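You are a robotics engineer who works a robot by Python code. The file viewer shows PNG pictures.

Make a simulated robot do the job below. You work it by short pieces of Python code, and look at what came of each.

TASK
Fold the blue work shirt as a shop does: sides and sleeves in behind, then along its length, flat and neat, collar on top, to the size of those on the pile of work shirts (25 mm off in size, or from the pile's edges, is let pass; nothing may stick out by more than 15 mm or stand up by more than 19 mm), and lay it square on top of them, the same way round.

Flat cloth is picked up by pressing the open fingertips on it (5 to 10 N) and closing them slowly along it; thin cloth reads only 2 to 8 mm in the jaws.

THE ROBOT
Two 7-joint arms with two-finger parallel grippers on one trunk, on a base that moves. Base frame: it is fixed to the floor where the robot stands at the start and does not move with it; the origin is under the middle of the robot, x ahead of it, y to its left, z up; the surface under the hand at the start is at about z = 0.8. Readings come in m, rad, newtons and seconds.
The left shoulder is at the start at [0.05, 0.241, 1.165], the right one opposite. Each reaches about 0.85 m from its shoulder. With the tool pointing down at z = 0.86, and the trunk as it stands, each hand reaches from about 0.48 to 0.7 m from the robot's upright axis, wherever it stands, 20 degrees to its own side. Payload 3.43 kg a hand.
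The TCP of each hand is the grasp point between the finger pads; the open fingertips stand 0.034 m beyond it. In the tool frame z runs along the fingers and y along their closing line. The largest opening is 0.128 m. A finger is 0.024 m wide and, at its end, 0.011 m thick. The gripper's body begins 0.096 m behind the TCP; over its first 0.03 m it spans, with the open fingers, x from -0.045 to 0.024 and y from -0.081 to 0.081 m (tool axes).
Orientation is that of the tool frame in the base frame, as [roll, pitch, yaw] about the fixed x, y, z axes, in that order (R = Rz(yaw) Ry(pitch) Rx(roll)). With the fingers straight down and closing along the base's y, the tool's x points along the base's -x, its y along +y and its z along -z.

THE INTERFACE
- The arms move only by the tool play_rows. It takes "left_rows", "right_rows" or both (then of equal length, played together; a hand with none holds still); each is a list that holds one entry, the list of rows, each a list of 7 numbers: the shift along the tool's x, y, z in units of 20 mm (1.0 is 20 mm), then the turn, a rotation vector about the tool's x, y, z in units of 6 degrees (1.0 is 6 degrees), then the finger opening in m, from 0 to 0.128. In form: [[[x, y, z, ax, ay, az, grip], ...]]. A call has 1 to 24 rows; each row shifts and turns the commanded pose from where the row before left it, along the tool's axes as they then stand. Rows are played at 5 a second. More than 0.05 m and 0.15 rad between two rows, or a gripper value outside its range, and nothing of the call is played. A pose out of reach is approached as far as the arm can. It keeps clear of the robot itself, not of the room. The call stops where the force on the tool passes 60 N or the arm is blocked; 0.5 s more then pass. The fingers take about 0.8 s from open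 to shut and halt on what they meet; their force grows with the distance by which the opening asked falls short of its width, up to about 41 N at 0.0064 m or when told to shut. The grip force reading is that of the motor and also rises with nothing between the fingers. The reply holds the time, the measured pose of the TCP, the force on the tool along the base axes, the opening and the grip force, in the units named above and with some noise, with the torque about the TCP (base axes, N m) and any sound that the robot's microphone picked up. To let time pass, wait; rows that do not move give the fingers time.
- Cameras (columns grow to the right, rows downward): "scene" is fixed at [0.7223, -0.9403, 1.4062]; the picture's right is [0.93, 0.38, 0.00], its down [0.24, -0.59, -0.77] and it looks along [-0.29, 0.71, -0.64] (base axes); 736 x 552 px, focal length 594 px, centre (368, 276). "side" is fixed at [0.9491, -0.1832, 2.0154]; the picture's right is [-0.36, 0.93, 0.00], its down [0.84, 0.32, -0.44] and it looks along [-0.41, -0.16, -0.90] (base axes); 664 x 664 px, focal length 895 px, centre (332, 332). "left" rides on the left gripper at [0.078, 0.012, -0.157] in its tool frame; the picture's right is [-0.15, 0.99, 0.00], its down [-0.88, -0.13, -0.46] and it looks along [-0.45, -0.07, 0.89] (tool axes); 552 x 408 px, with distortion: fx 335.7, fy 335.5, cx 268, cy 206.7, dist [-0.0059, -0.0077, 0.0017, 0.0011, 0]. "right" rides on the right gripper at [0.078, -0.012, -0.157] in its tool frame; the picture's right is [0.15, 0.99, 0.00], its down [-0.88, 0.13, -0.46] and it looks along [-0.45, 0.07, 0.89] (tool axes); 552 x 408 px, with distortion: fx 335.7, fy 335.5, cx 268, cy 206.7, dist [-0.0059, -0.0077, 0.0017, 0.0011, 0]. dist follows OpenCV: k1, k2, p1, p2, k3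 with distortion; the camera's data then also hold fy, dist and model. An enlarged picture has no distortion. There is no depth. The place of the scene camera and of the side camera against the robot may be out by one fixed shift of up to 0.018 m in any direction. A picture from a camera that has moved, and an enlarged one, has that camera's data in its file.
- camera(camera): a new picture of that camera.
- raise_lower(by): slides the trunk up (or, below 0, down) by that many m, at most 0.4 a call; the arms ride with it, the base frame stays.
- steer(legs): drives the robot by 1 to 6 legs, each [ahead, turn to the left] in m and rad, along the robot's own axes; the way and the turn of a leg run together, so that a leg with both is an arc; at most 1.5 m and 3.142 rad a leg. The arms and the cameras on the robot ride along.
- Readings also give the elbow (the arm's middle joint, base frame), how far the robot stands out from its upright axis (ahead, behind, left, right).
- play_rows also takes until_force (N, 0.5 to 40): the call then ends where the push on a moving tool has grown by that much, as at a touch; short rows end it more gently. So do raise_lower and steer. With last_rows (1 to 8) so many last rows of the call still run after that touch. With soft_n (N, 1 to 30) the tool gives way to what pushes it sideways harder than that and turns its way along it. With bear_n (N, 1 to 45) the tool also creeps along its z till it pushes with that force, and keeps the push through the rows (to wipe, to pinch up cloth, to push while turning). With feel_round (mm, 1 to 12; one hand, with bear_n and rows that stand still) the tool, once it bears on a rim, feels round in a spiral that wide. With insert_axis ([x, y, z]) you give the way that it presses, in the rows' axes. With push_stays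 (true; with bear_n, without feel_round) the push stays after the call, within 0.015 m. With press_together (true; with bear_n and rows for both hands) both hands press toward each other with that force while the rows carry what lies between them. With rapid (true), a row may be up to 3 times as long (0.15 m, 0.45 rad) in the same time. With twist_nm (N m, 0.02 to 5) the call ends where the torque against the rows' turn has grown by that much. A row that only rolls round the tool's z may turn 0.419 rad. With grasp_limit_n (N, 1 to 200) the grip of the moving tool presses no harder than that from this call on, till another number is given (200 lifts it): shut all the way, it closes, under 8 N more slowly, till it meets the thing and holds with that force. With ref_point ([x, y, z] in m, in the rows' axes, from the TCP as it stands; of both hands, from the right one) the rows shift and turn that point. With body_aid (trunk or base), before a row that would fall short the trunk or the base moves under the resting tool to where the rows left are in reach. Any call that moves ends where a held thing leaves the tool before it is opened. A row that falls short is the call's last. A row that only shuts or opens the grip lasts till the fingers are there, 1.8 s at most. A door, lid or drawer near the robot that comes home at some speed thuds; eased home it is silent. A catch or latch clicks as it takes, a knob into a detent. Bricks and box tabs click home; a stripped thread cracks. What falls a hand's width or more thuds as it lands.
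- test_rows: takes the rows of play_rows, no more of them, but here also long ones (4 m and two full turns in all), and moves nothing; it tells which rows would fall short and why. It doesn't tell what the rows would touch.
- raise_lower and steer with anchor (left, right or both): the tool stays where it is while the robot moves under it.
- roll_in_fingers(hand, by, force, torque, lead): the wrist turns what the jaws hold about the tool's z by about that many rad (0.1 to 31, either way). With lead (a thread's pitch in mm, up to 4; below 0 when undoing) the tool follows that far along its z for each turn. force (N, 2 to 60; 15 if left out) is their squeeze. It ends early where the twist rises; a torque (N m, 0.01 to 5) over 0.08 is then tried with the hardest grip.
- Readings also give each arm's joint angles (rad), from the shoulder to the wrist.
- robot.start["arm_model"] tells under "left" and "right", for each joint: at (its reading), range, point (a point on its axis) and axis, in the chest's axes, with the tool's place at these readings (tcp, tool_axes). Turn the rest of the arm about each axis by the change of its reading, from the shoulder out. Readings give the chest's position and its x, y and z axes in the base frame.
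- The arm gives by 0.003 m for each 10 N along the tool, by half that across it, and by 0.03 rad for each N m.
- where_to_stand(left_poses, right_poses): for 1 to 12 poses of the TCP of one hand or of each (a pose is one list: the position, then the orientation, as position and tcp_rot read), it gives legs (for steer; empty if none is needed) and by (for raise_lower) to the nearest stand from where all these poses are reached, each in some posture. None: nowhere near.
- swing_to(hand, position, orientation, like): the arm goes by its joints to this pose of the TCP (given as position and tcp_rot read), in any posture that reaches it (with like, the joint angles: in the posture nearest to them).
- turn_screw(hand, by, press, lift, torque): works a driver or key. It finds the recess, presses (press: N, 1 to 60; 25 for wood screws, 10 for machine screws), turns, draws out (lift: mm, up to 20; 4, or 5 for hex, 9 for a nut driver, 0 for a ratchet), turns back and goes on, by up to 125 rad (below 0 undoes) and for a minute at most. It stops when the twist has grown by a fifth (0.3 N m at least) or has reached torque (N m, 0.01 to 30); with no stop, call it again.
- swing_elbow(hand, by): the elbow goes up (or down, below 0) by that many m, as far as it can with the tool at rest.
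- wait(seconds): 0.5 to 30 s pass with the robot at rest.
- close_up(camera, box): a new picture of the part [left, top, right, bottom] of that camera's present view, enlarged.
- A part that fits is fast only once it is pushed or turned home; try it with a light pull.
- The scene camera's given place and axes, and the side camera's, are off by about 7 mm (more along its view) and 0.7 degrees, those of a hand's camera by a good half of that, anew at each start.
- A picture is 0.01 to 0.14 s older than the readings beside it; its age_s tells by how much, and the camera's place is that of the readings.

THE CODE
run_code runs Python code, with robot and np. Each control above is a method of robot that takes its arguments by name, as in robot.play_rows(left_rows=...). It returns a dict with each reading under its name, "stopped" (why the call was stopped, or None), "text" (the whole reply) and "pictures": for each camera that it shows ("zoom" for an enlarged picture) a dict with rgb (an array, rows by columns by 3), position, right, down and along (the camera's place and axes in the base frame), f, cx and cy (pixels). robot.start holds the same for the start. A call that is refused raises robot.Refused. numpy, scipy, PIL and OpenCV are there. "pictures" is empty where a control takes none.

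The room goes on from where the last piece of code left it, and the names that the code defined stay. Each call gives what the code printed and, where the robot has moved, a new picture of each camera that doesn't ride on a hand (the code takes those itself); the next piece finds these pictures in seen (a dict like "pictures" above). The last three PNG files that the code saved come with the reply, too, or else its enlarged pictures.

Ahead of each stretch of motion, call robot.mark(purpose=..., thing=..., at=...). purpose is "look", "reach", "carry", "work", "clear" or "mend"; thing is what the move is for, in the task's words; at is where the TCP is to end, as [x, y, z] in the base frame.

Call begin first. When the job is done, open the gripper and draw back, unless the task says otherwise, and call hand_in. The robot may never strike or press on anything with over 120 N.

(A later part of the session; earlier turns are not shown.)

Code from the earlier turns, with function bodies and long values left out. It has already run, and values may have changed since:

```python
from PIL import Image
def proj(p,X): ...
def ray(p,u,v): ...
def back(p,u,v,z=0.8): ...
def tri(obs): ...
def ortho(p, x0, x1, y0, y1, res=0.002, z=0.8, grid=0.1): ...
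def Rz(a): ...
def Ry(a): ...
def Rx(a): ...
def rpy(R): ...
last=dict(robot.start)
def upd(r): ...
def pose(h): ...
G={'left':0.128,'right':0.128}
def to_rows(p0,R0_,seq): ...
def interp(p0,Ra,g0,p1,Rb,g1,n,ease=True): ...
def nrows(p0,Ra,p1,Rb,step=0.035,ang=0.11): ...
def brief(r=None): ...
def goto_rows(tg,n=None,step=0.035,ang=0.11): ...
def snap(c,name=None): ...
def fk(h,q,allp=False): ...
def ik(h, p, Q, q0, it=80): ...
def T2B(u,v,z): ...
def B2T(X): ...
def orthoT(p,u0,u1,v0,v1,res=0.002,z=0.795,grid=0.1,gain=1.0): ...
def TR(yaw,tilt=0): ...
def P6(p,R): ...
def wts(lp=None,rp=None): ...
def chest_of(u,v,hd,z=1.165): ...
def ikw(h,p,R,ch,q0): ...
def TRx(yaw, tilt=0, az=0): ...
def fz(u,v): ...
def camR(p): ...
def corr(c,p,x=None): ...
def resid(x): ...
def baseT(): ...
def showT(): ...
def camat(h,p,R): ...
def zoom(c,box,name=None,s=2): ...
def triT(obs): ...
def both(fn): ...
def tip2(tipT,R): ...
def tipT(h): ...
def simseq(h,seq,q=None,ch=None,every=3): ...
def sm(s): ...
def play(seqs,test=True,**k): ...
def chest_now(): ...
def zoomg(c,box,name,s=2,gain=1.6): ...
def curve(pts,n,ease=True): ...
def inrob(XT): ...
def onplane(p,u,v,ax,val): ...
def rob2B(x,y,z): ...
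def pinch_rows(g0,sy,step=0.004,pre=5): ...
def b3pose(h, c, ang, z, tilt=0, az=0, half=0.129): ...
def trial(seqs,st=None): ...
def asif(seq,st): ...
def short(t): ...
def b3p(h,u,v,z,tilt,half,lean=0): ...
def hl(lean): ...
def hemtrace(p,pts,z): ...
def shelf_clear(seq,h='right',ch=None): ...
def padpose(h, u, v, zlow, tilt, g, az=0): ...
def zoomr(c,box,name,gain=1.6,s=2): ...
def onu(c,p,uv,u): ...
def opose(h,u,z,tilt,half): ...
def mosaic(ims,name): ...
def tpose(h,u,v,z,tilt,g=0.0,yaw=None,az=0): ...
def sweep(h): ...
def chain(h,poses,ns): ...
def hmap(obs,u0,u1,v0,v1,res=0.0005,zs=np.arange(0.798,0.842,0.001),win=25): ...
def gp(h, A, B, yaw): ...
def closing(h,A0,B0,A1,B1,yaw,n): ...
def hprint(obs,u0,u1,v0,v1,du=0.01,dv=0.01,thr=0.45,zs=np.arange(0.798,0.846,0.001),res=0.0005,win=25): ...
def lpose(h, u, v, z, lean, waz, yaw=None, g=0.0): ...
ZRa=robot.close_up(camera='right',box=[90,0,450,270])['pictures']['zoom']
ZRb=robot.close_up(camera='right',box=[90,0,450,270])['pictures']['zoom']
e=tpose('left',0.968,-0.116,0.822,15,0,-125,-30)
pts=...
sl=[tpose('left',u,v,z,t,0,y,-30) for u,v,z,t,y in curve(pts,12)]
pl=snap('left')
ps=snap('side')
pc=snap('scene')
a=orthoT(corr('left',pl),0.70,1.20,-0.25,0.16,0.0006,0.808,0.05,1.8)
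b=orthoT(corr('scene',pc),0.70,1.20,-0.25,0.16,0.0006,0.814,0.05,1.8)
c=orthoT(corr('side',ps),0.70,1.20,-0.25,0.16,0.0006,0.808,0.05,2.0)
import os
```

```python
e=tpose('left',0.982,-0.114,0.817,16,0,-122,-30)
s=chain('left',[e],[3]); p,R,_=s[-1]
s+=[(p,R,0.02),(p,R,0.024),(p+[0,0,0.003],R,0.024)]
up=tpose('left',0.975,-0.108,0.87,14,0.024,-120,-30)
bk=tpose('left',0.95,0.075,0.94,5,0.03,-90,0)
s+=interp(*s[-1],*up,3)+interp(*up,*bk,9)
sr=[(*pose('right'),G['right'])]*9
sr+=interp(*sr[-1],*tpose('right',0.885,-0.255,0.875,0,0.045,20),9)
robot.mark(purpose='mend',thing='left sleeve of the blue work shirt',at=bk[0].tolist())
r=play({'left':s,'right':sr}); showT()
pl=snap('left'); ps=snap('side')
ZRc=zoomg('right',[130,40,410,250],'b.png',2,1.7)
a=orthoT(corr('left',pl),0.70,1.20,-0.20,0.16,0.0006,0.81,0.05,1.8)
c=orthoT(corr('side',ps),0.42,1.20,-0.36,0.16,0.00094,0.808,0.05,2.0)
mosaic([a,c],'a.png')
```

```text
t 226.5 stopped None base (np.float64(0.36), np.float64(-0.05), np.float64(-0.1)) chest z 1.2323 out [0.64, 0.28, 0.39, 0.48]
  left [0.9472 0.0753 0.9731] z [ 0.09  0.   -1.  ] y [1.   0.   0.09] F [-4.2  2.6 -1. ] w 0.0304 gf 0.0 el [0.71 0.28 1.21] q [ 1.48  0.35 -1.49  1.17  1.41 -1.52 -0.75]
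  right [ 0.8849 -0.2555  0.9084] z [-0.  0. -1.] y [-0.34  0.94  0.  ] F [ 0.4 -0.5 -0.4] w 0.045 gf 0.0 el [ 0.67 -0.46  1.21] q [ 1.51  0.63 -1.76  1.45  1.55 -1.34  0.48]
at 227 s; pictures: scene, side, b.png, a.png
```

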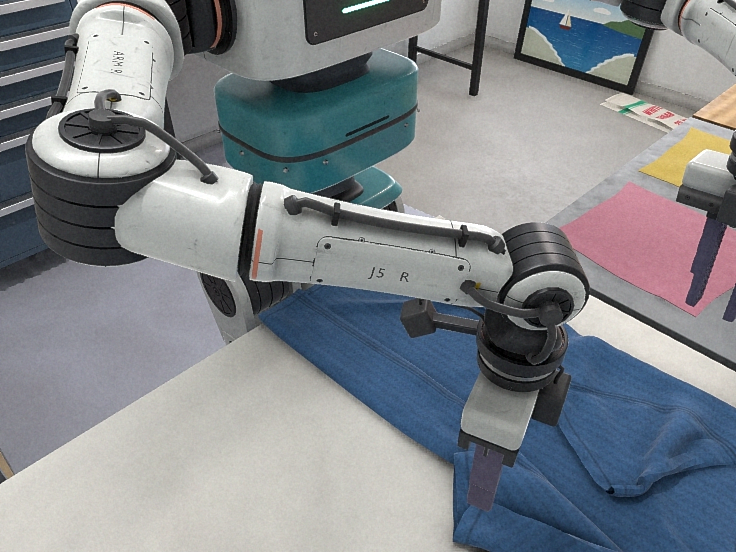

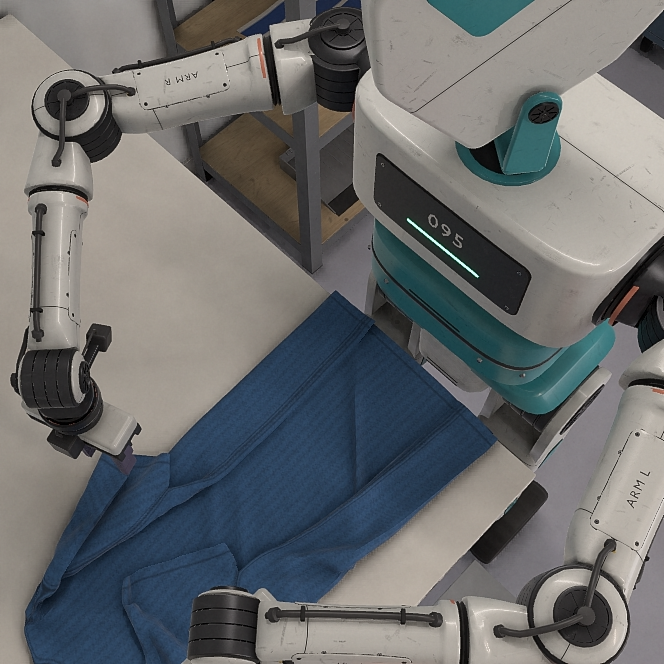

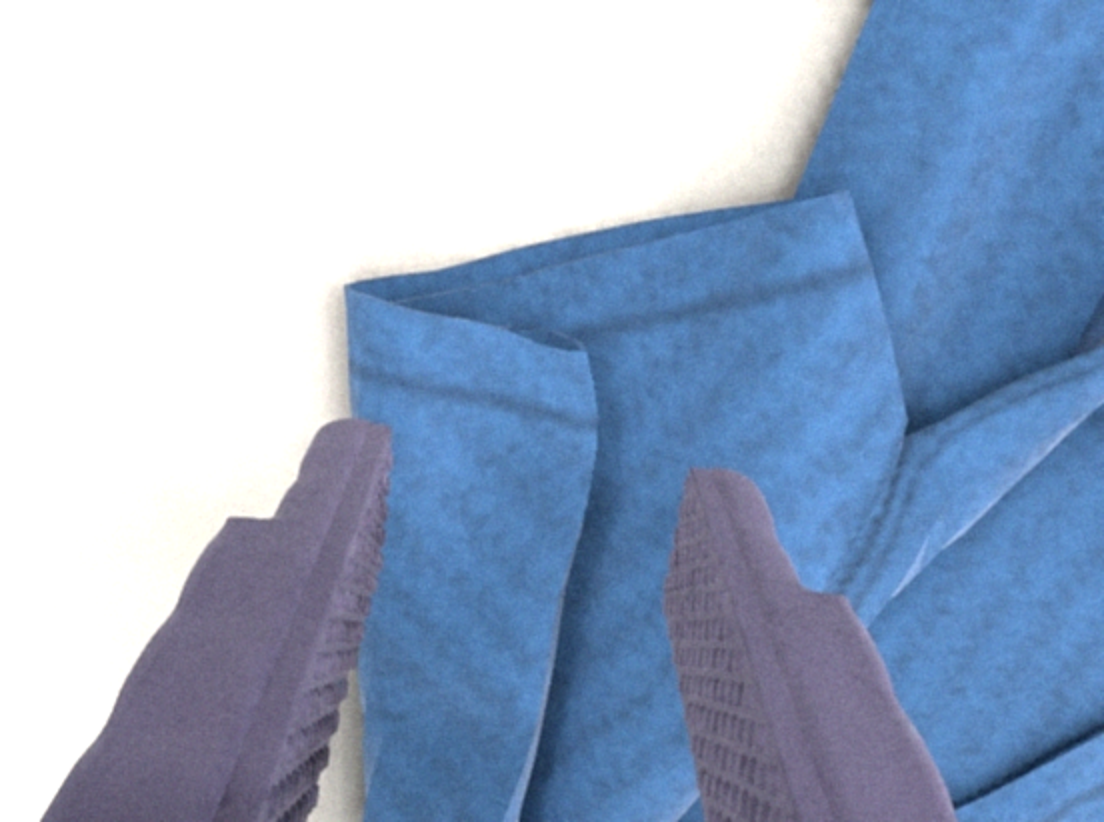

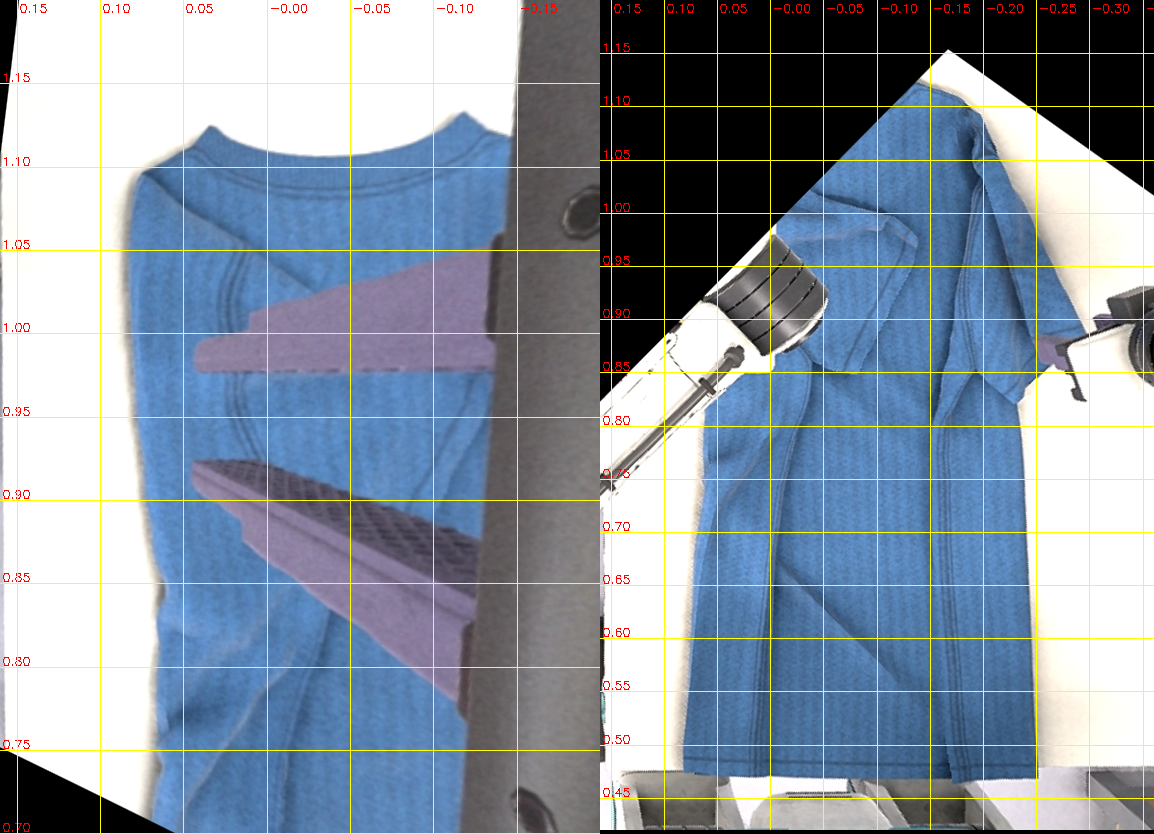

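```python
hprint([('right',ZRb),('right',ZRc)],0.83,0.97,-0.31,-0.17,dv=0.007,zs=np.arange(0.798,0.84,0.001),win=15,thr=0.4)
hprint([('right',ZRa),('right',ZRc)],0.83,0.97,-0.31,-0.17,dv=0.007,zs=np.arange(0.798,0.84,0.001),win=15,thr=0.4)
a=orthoT(corr('right',ZRc),0.81,0.98,-0.32,-0.16,0.00025,0.81,0.02,1.7)
b=orthoT(corr('right',ZRb),0.81,0.98,-0.32,-0.16,0.00025,0.81,0.02,1.7)
mosaic([a,b],'a.png')
Z4=zoomg('scene',[430,430,580,552],'c.png',s=1.4,gain=1.7)
```

```text
-177 -184 -191 -198 -205 -212 -219 -226 -233 -240 -247 -254 -261 -268 -275 -282 -289 -296 -303
0.960   16   27    5    .   31    .   26    8   12    .    .    .   12   -2   -1    0    .    .    4
0.950    .   15   39   23   28    .   -2    5   32   27    5    .   17   -2   -2    .    .    .    .
0.940   24    .   25   26   22   22   17   28   38   20    .   15   19    6    .   35    .   36    .
0.930    .    6   18   20   24   26   20   18   19    .    .   -1    .    .    .   26    .   10   16
0.920   10   13    .    9   32   22   15   16   16   17   18   24    .    .   15    .    .   19   39
0.910   27   27   29   33    .    .   12   15   15   15   12   12   16   32   17   10   26   25    9
0.900    .    .   13    .    .   26   15   15   15   14   14   13   13   13   18   11   39    1   38
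0.890   19   18   36    7    .    .   39   11   14   14   14   13   14   18   19   18   23   -1    3
0.880   21   20   22   23    3   10   24   17   12   13   12   16   13   12   15   20   18   -2   -2
0.870    .   25    3   13   16   26    9   14   12    7   12   12   18   18   -2   -2   -2   13   31
0.860   29    .    .   18    .    .   39   27   -2    3    3    2   -2   -2   -2    5   27    .    .
0.850   19   33   -2   18   34    .   16    .   -2    .    .   -2   -2    1   16   39    .    .    .
0.840    .    .    5   34    .    .   21   39   18   -2   -2   -2   16   35   -2    .    .    .    .
      -177 -184 -191 -198 -205 -212 -219 -226 -233 -240 -247 -254 -261 -268 -275 -282 -289 -296 -303
0.960   15    5    .    .    5   17   16   28   23    .    .    .    .    .    .    .    .    .    .
0.950   -1   13    .   24   25   25   14   25   21    .    .   16    .    .    .    .    .    .    .
0.940    .    .   25   26   25   22   18   13   24    9    .    .    .    .    .    .    .    .    .
0.930   21   -2    .   14   25   24   21    2   23   29   31    6    .    .    .    .    .    .    .
0.920    .   -2   30   -2    1   24   18   12   16   21   30    .    .    .    .    .    .    .    .
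0.910    .   29   38    9    .    .   23   17   15   19   17   27    .    .    .    .    .    .    .
0.900   35    .    .    .   -2   26   15   18   12   16    .   19    .    .    .    .    .    .    .
0.890   14   18   17   26    .    .    .   15   11   17   17    .    .    .    .    .    .    .    .
0.880   20   20   23   25    .    .   20   16   13   16   15    .    .    .    .    .    .    .    .
0.870   23   21   22   24   26   24   24   19   11    8   19   14    .    .    .    .    .    .    .
0.860   23   17   21   24   25   24   26   18   12    8    5    7    .    .    .    .    .    .    .
0.850   22   20   21   24   24   26   24   21   14    9    7   38   19   39    .    .    .    .    .
0.840   20   19   14   26   24   24   24   23   20    6    4    4    .    .    .    .    .    .    .
at 227 s; pictures: a.png, c.png
```

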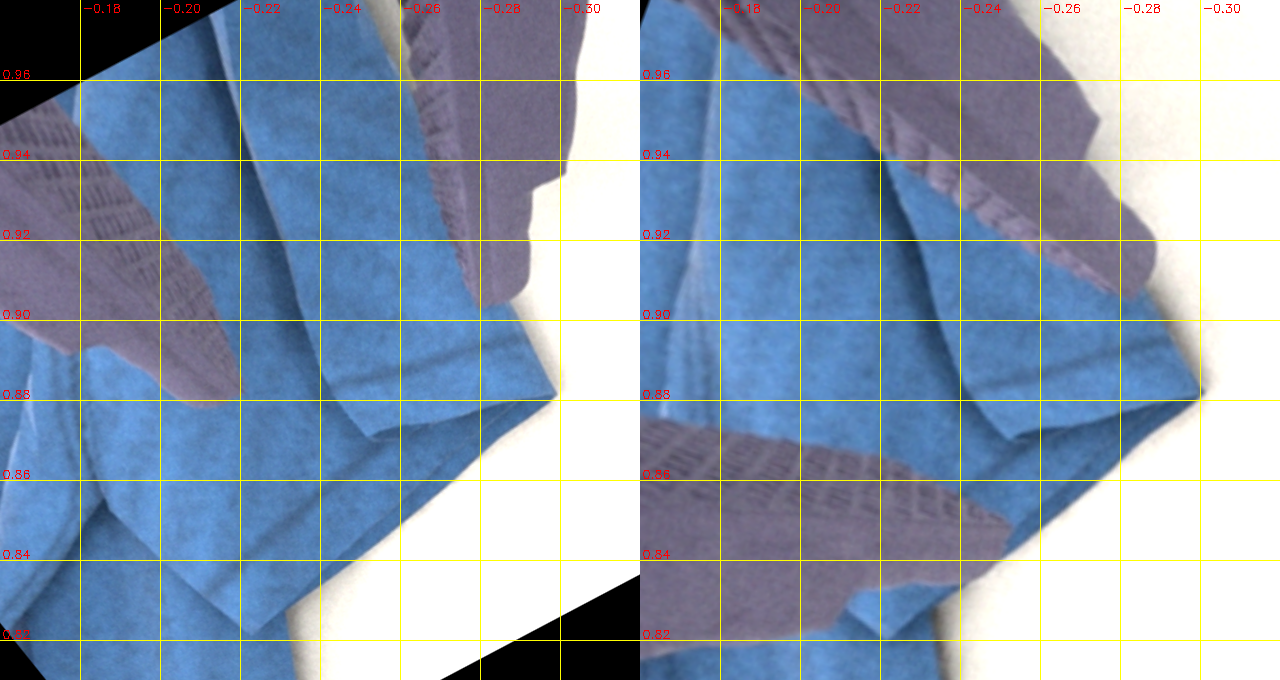

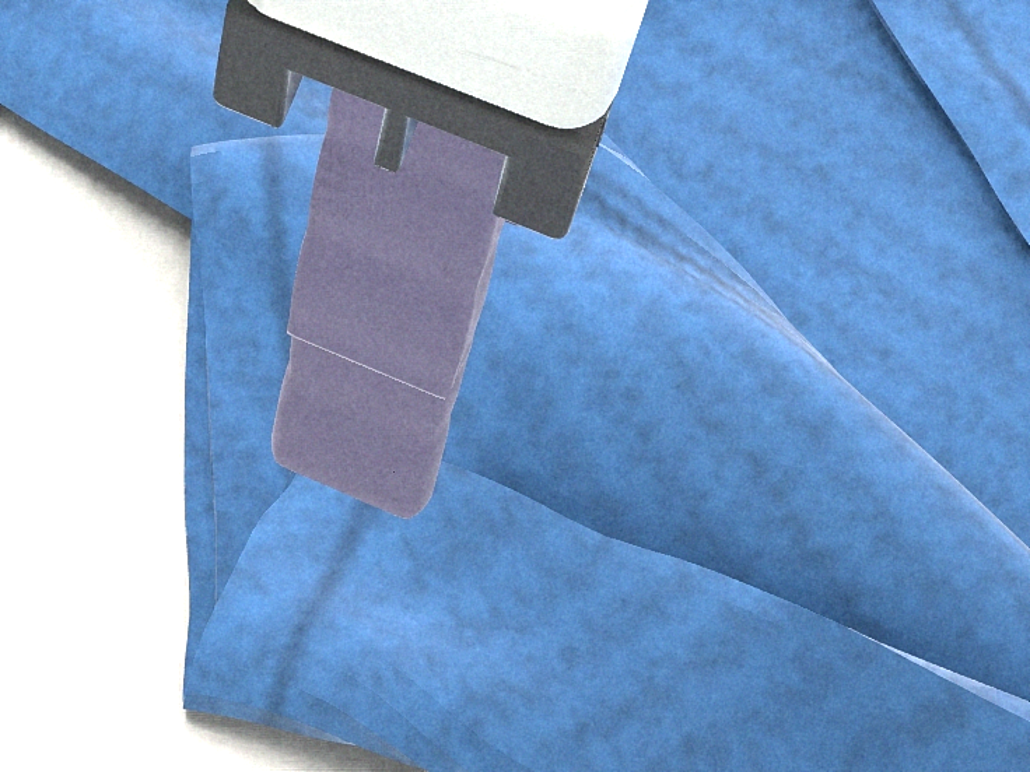

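```python
A=np.array([0.888,-0.2335,0.8100]);B=np.array([0.901,-0.271,0.8082])
g0=gp('right',A,B,19); up=(g0[0]+[0,0,0.022],g0[1],g0[2])
robot.mark(purpose='mend',thing='right sleeve of the blue work shirt',at=g0[0].tolist())
s=chain('right',[up,g0],[3,3])
d=(B-A)/np.linalg.norm(B-A)
A1=A+d*0.019;B1=B-d*0.003; A1[2]=0.8090; B1[2]=0.8082
s+=[s[-1]]+closing('right',A,B,A1,B1,19,5)
r=play({'right':s}); showT()
Z1=zoomg('right',[180,110,360,245],'a.png',s=2,gain=1.7)
```

```text
t 229.2 stopped None base (np.float64(0.36), np.float64(-0.05), np.float64(-0.1)) chest z 1.2323 out [0.64, 0.28, 0.39, 0.46]
  left [0.9471 0.0752 0.9729] z [ 0.09  0.   -1.  ] y [1.   0.   0.09] F [-4.1  2.4 -0.9] w 0.0304 gf 0.1 el [0.71 0.28 1.21] q [ 1.48  0.35 -1.49  1.17  1.41 -1.52 -0.75]
  right [ 0.8976 -0.2609  0.8437] z [-0.01  0.04 -1.  ] y [-0.33  0.94  0.04] F [ 0.7 -0.7  0.2] w 0.016 gf 0.0 el [ 0.68 -0.45  1.18] q [ 1.37  0.58 -1.74  1.28  1.53 -1.23  0.38]
at 229 s; pictures: scene, side, a.png
```

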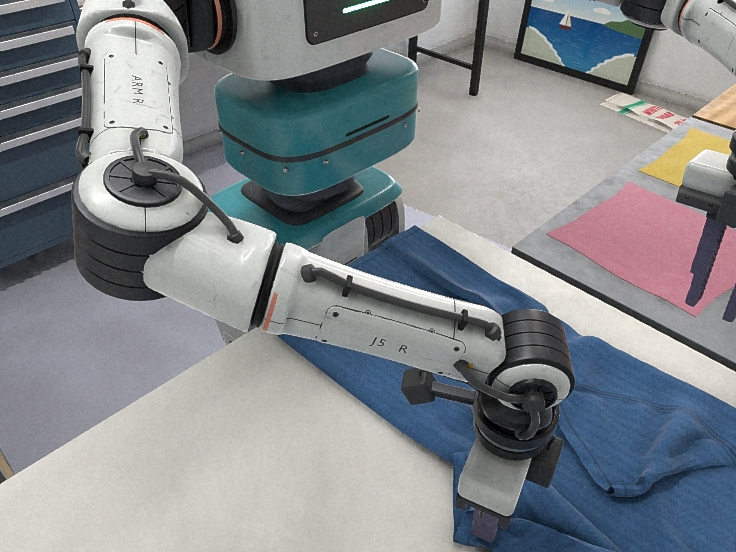

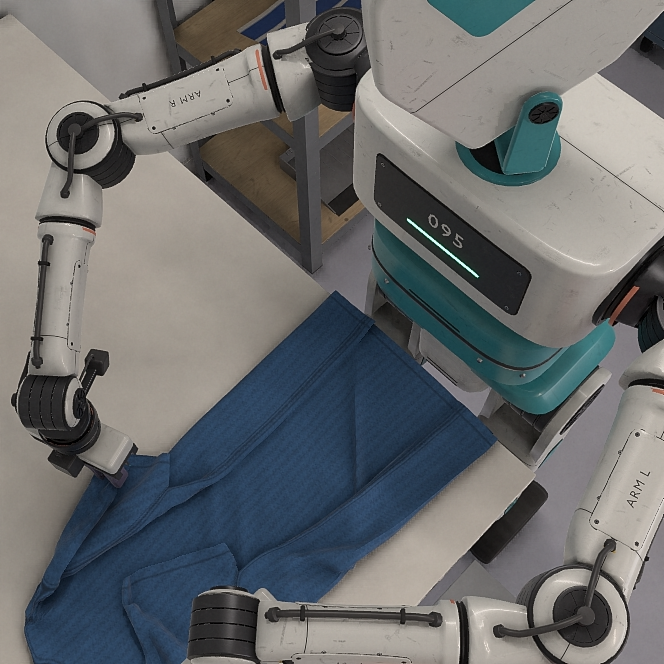

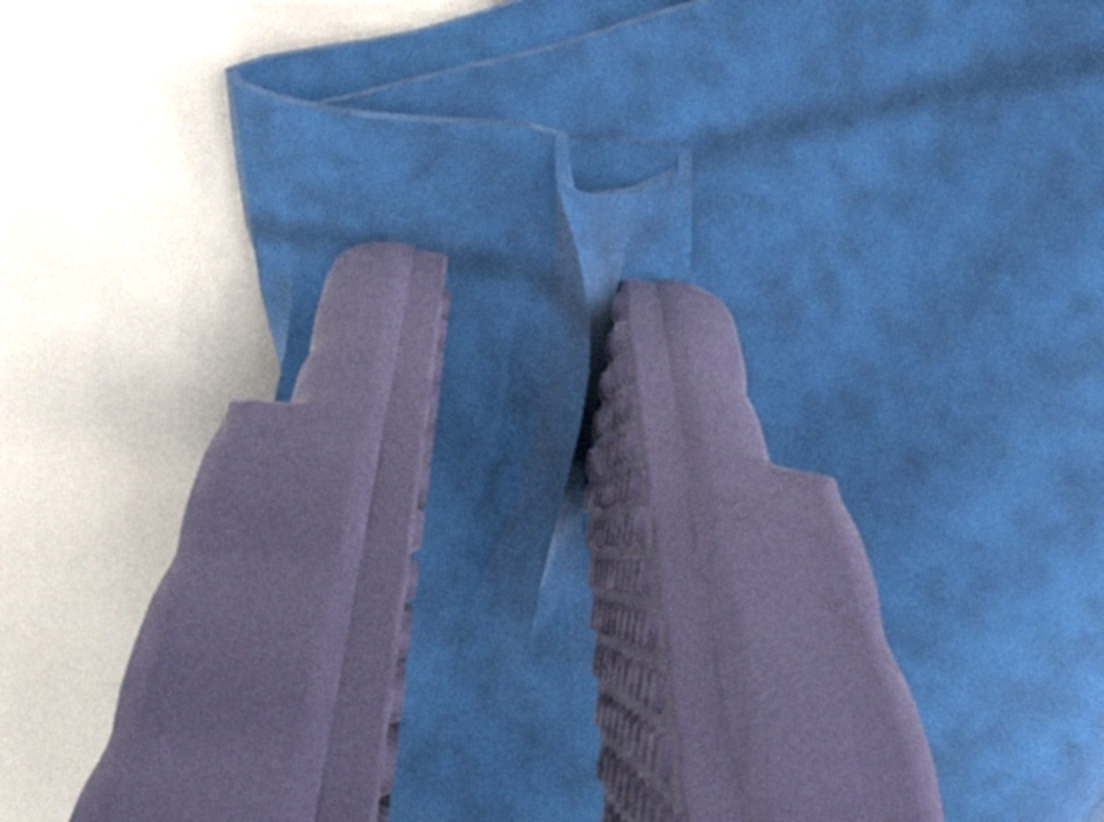

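```python
A2=A1+d*0.003;B2=B1-d*0.003; A2[2]=0.8072; B2[2]=0.8068
p,R,g=gp('right',A2,B2,19); p0,R0_,g0_=gp('right',A1+[0,0,-0.0016],B1+[0,0,-0.0014],19)
s=[(p0,R0_,0.017),(p,R,0.012),(p,R,0.0),(p,R,0.0),(p,R,0.0)]
r=play({'right':s}); print(last['right_grip_width'],last['right_grasp_force'])
Z1=zoomg('right',[180,110,360,245],'a.png',s=1.6,gain=1.7)
if last['right_grip_width']>0.001:
    r=play({'right':chain('right',[tpose('right',0.905,-0.245,0.86,0,0.0,12)],[5])}); showT()
    Z3=zoomg('right',[130,60,410,300],'b.png',s=1.6,gain=1.8)
    Z4=zoomg('scene',[420,400,620,552],'c.png',s=1.3,gain=1.6)
```

```text
0.0025 10.1
t 238.2 stopped None base (np.float64(0.36), np.float64(-0.05), np.float64(-0.1)) chest z 1.2323 out [0.64, 0.28, 0.39, 0.46]
  left [0.9471 0.0752 0.973 ] z [ 0.09  0.   -1.  ] y [1.   0.   0.09] F [-3.5  3.9  0.3] w 0.0304 gf 0.1 el [0.71 0.28 1.21] q [ 1.48  0.35 -1.49  1.17  1.41 -1.52 -0.76]
  right [ 0.9057 -0.2451  0.8935] z [-0.  0. -1.] y [-0.21  0.98  0.  ] F [-0.7  0.3  0.8] w 0.0025 gf 9.4 el [ 0.68 -0.44  1.2 ] q [ 1.45  0.56 -1.71  1.32  1.52 -1.35  0.57]
at 239 s; pictures: scene, side, a.png, b.png, c.png
```

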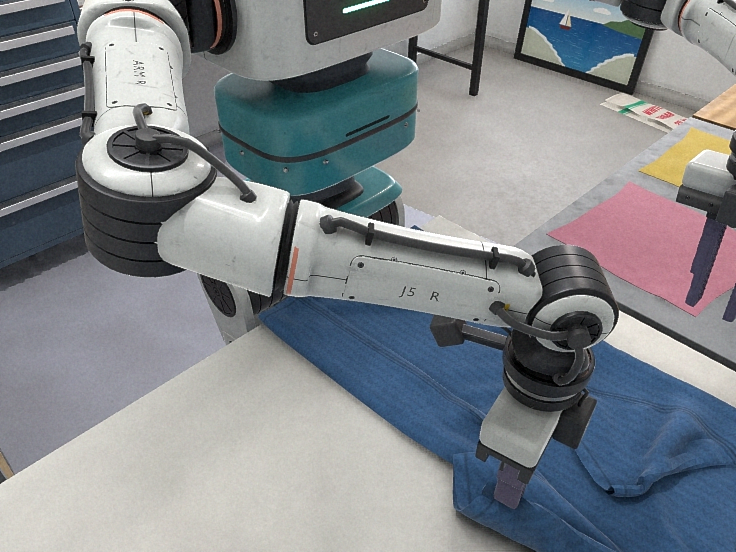

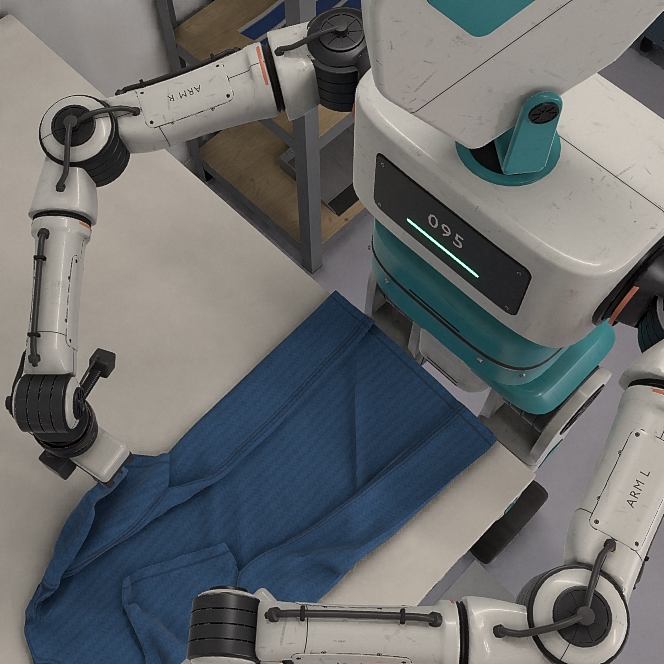

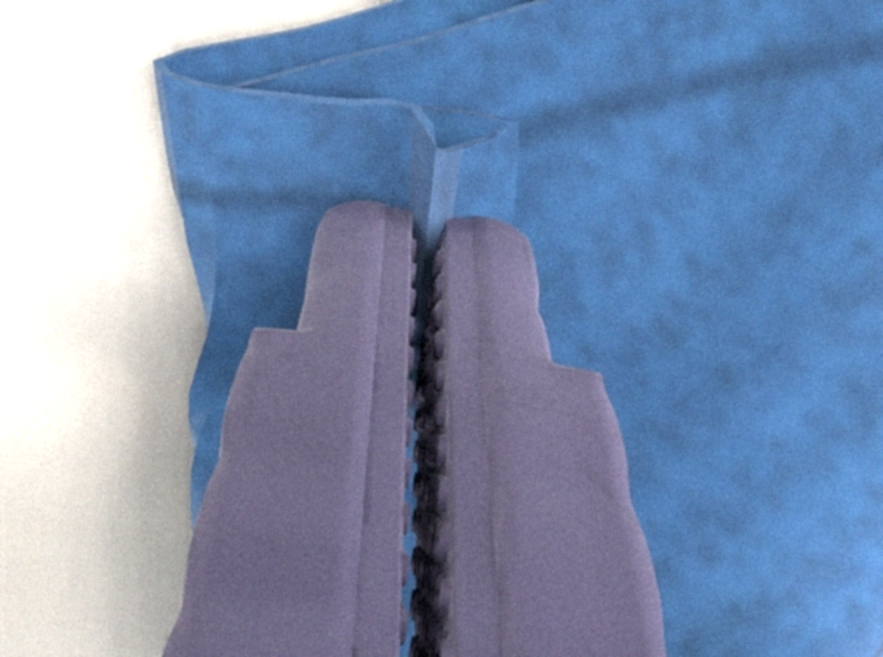

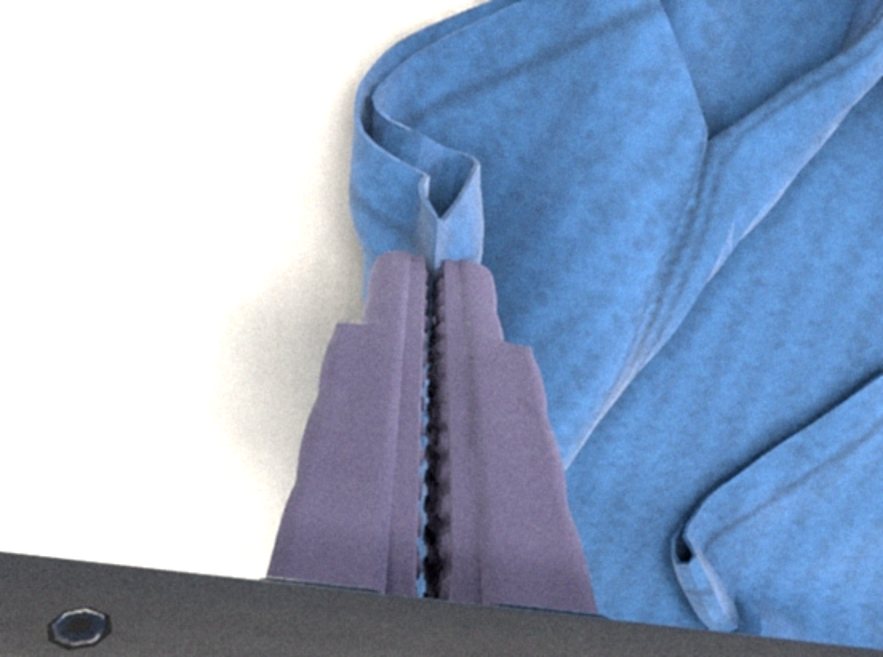

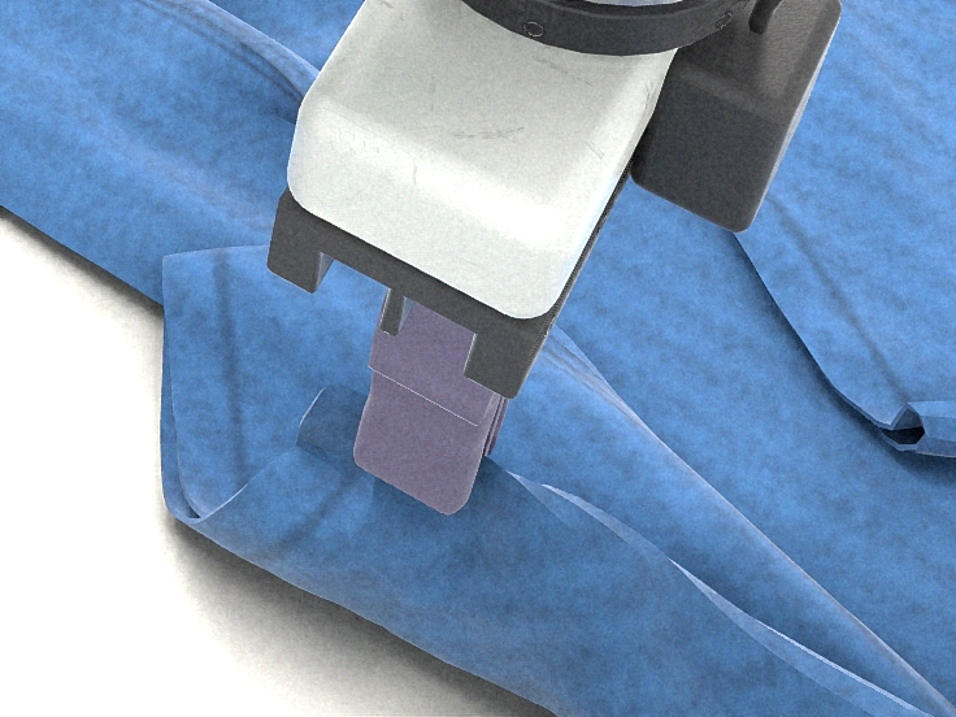

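```python
pts=[(0.9057,-0.245,0.86,0,12),(0.93,-0.205,0.915,3,-2),(0.955,-0.135,0.94,8,-22),(0.968,-0.065,0.905,13,-40),(0.974,-0.028,0.86,15,-49),(0.9755,-0.014,0.829,15,-52)]
sr=[tpose('right',u,v,z,t,0,y,26) for u,v,z,t,y in curve(pts,18)]
e=tpose('left',0.80,0.20,0.96,0,0.03,-90)
sl=chain('left',[e],[8]); sl+=[sl[-1]]*10
robot.mark(purpose='mend',thing='right sleeve of the blue work shirt',at=sr[-1][0].tolist())
r=play({'left':sl[:10],'right':sr[:10]}); showT()
Z4=zoomg('scene',[420,330,736,552],'c.png',s=1.4,gain=1.6)
```

```text
t 241.1 stopped None base (np.float64(0.36), np.float64(-0.05), np.float64(-0.1)) chest z 1.2325 out [0.63, 0.28, 0.54, 0.36]
  left [0.7993 0.1998 0.9931] z [-0.   -0.01 -1.  ] y [ 1.  0. -0.] F [-2.3  0.4 -1.6] w 0.0304 gf 0.1 el [0.61 0.43 1.21] q [ 1.44  0.94 -1.42  1.88  1.52 -1.64 -0.64]
  right [ 0.9561 -0.1065  0.9647] z [ 0.16  0.08 -0.98] y [0.49 0.86 0.15] F [0.3 0.3 0.2] w 0.0025 gf 9.5 el [ 0.72 -0.35  1.22] q [ 1.54  0.25 -1.64  1.14  1.5  -1.32  1.44]
at 241 s; pictures: scene, side, c.png
```

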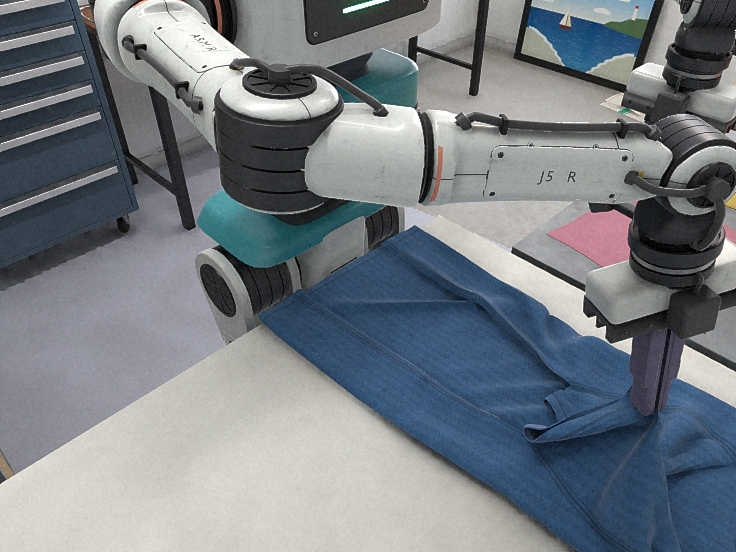

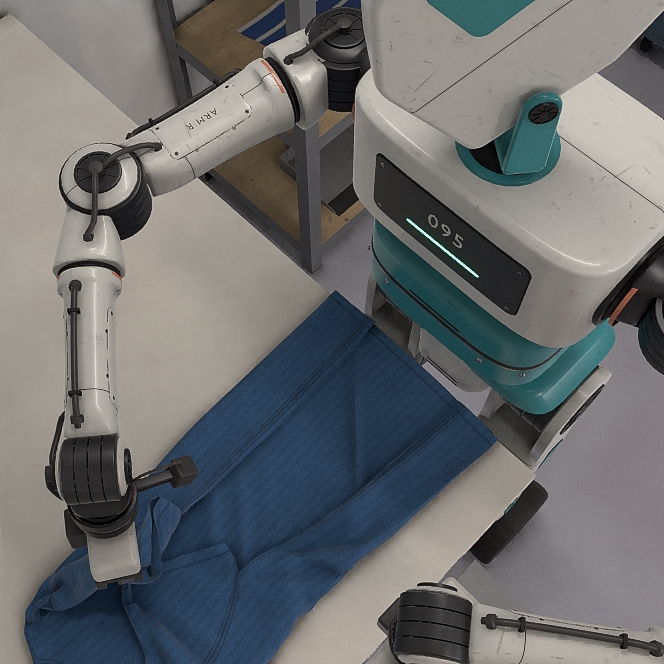

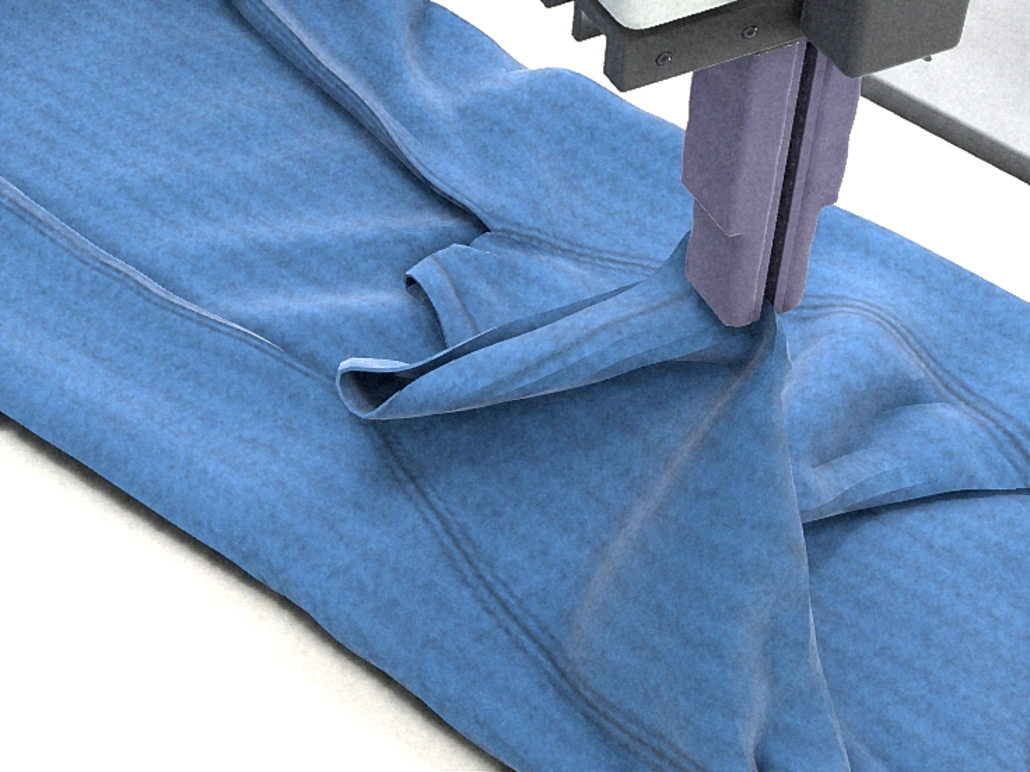

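```python
r=play({'right':sr[10:]}); showT()
Z4=zoomg('scene',[420,330,736,552],'c.png',s=1.4,gain=1.6)
pr=snap('right'); ps=snap('side'); pl=snap('left')
a=orthoT(corr('right',pr),0.70,1.20,-0.28,0.14,0.0007,0.81,0.05,1.8)
c=orthoT(corr('side',ps),0.42,1.20,-0.30,0.16,0.0011,0.808,0.05,2.0)
mosaic([a,c],'a.png')
```

```text
t 244.3 stopped None base (np.float64(0.36), np.float64(-0.05), np.float64(-0.1)) chest z 1.2261 out [0.65, 0.28, 0.54, 0.29]
  left [0.7995 0.1999 0.9931] z [-0.   -0.01 -1.  ] y [ 1.  0. -0.] F [-2.3  1.3 -0.4] w 0.0304 gf 0.0 el [0.61 0.43 1.2 ] q [ 1.44  0.94 -1.4   1.88  1.53 -1.65 -0.64]
  right [ 0.9679 -0.018   0.8609] z [ 0.24  0.11 -0.97] y [0.76 0.6  0.26] F [-0.3 -0.6  0.5] w 0.0025 gf 9.4 el [ 0.71 -0.26  1.16] q [ 1.35 -0.04 -1.67  0.82  1.34 -1.12  1.84]
at 244 s; pictures: scene, side, c.png, a.png
```

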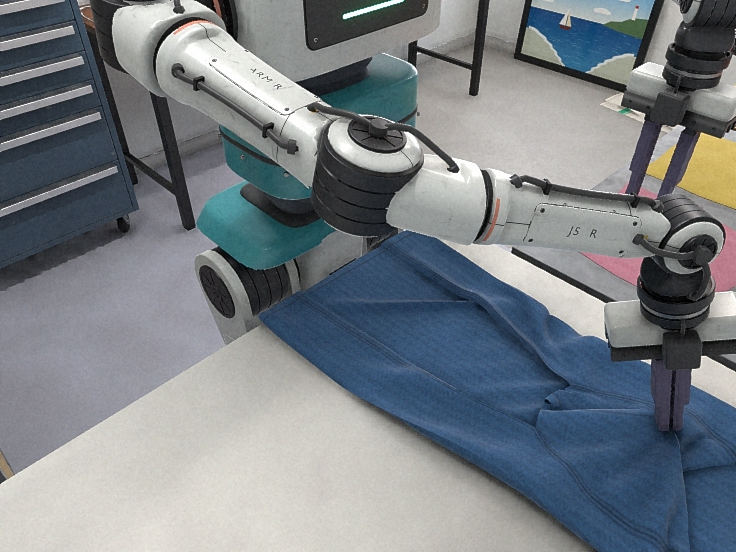

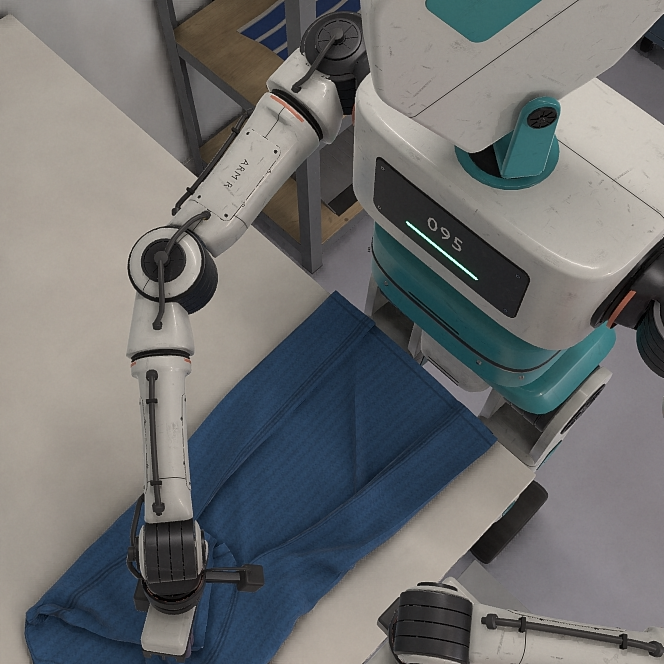

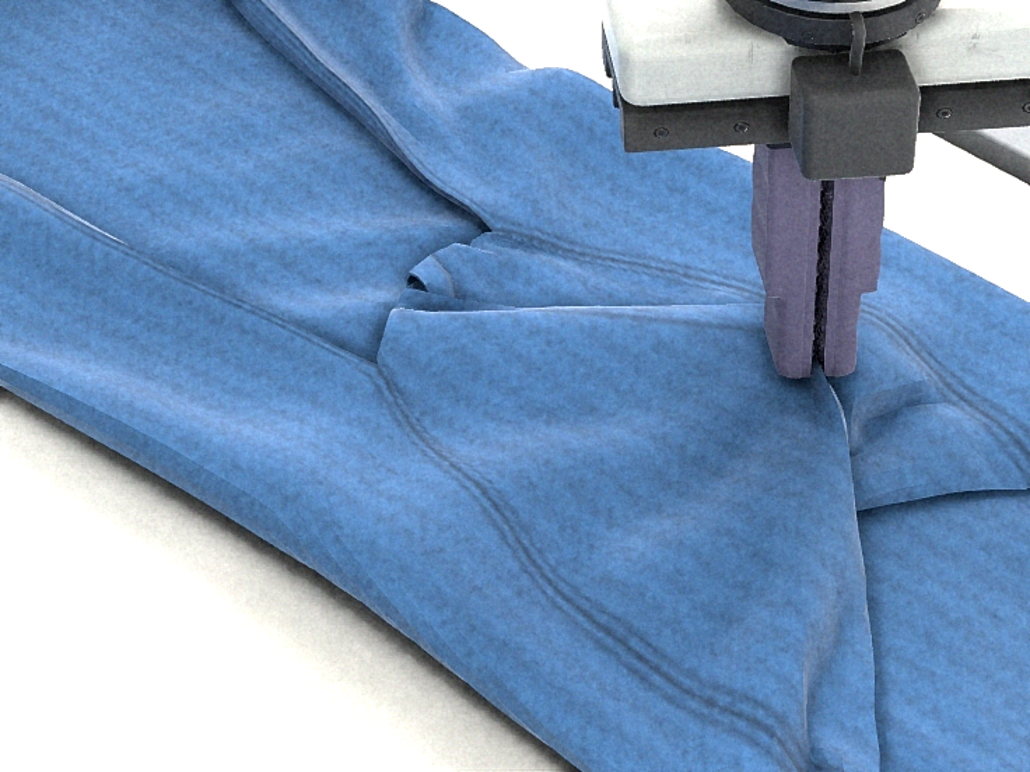

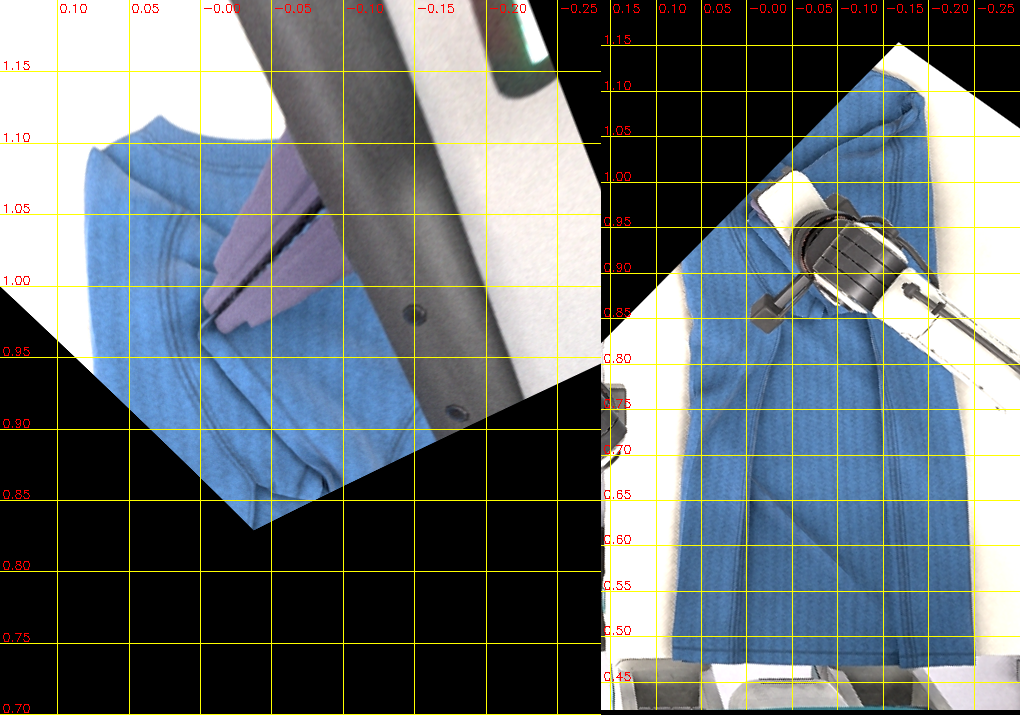

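```python
Z=zoomg('side',[10,540,150,664],'a.png',s=1.4,gain=2.2)
```

```text
at 244 s; pictures: a.png
```

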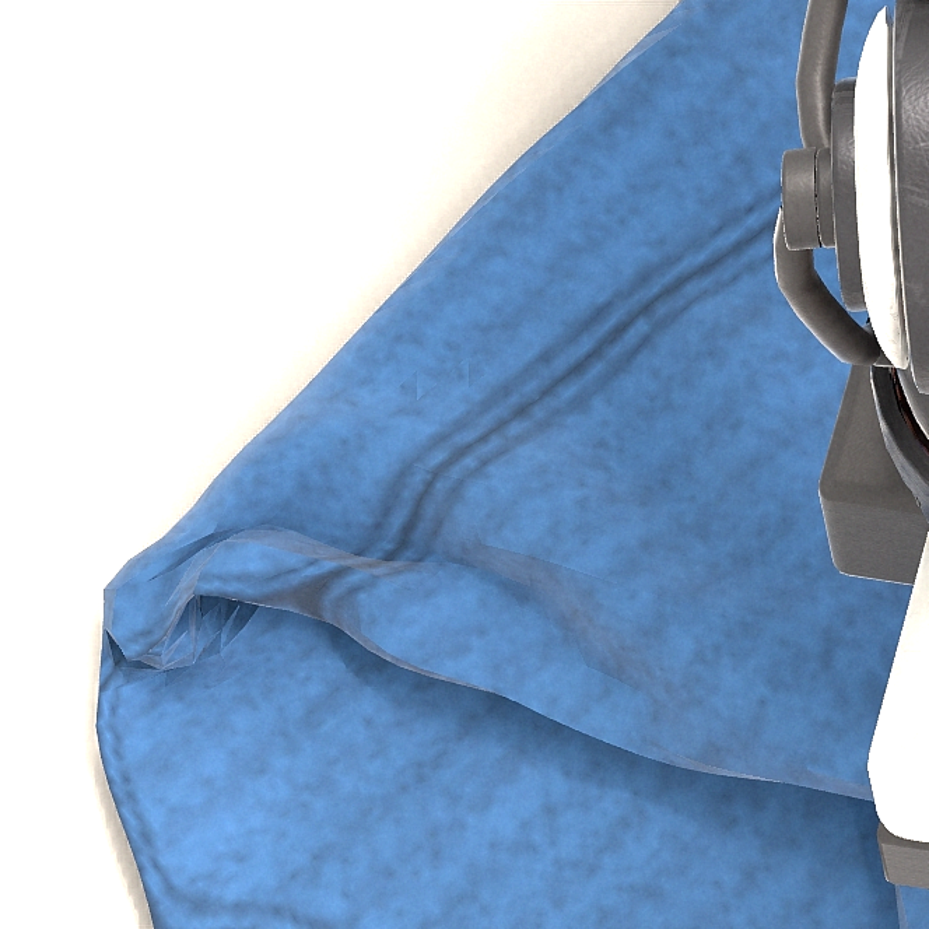

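```python
e=tpose('right',0.971,-0.006,0.822,15,0,-52,26)
s=chain('right',[e],[2]); p,R,_=s[-1]
s+=[(p,R,0.02),(p,R,0.024),(p+[0,0,0.003],R,0.024)]
up=tpose('right',0.966,-0.012,0.875,13,0.024,-50,26)
DU=0.44
bk=tpose('right',0.50+DU,-0.20,0.925,0,0.04,10)
s+=interp(*s[-1],*up,3)+interp(*up,*bk,11)
sl=[(*pose('left'),G['left'])]*4
sl+=interp(*sl[-1],*tpose('left',0.50+DU,0.06,0.925,0,0.04,-10),15)
robot.mark(purpose='mend',thing='right sleeve of the blue work shirt',at=bk[0].tolist())
r=play({'left':sl,'right':s}); showT()
pl=snap('left'); pr=snap('right')
a=orthoT(corr('left',pl),0.75,1.20,-0.12,0.16,0.0006,0.81,0.05,1.8)
b=orthoT(corr('right',pr),0.75,1.20,-0.30,-0.02,0.0006,0.81,0.05,1.8)
mosaic([a,b],'a.png')
```

```text
t 253.5 stopped None base (np.float64(0.36), np.float64(-0.05), np.float64(-0.1)) chest z 1.2247 out [0.63, 0.28, 0.37, 0.4]
  left [0.9406 0.0608 0.9584] z [-0. -0. -1.] y [ 0.18  0.98 -0.  ] F [-2.3  3.1  1.1] w 0.0394 gf 0.1 el [0.71 0.25 1.19] q [ 1.44  0.26 -1.42  1.05  1.4  -1.61  0.59]
  right [ 0.9409 -0.1999  0.9606] z [-0.  0. -1.] y [-0.18  0.98  0.  ] F [-1.  -0.4 -0.8] w 0.0405 gf 0.1 el [ 0.71 -0.39  1.22] q [ 1.55  0.38 -1.62  1.12  1.58 -1.51  0.56]
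at 254 s; pictures: scene, side, a.png
```

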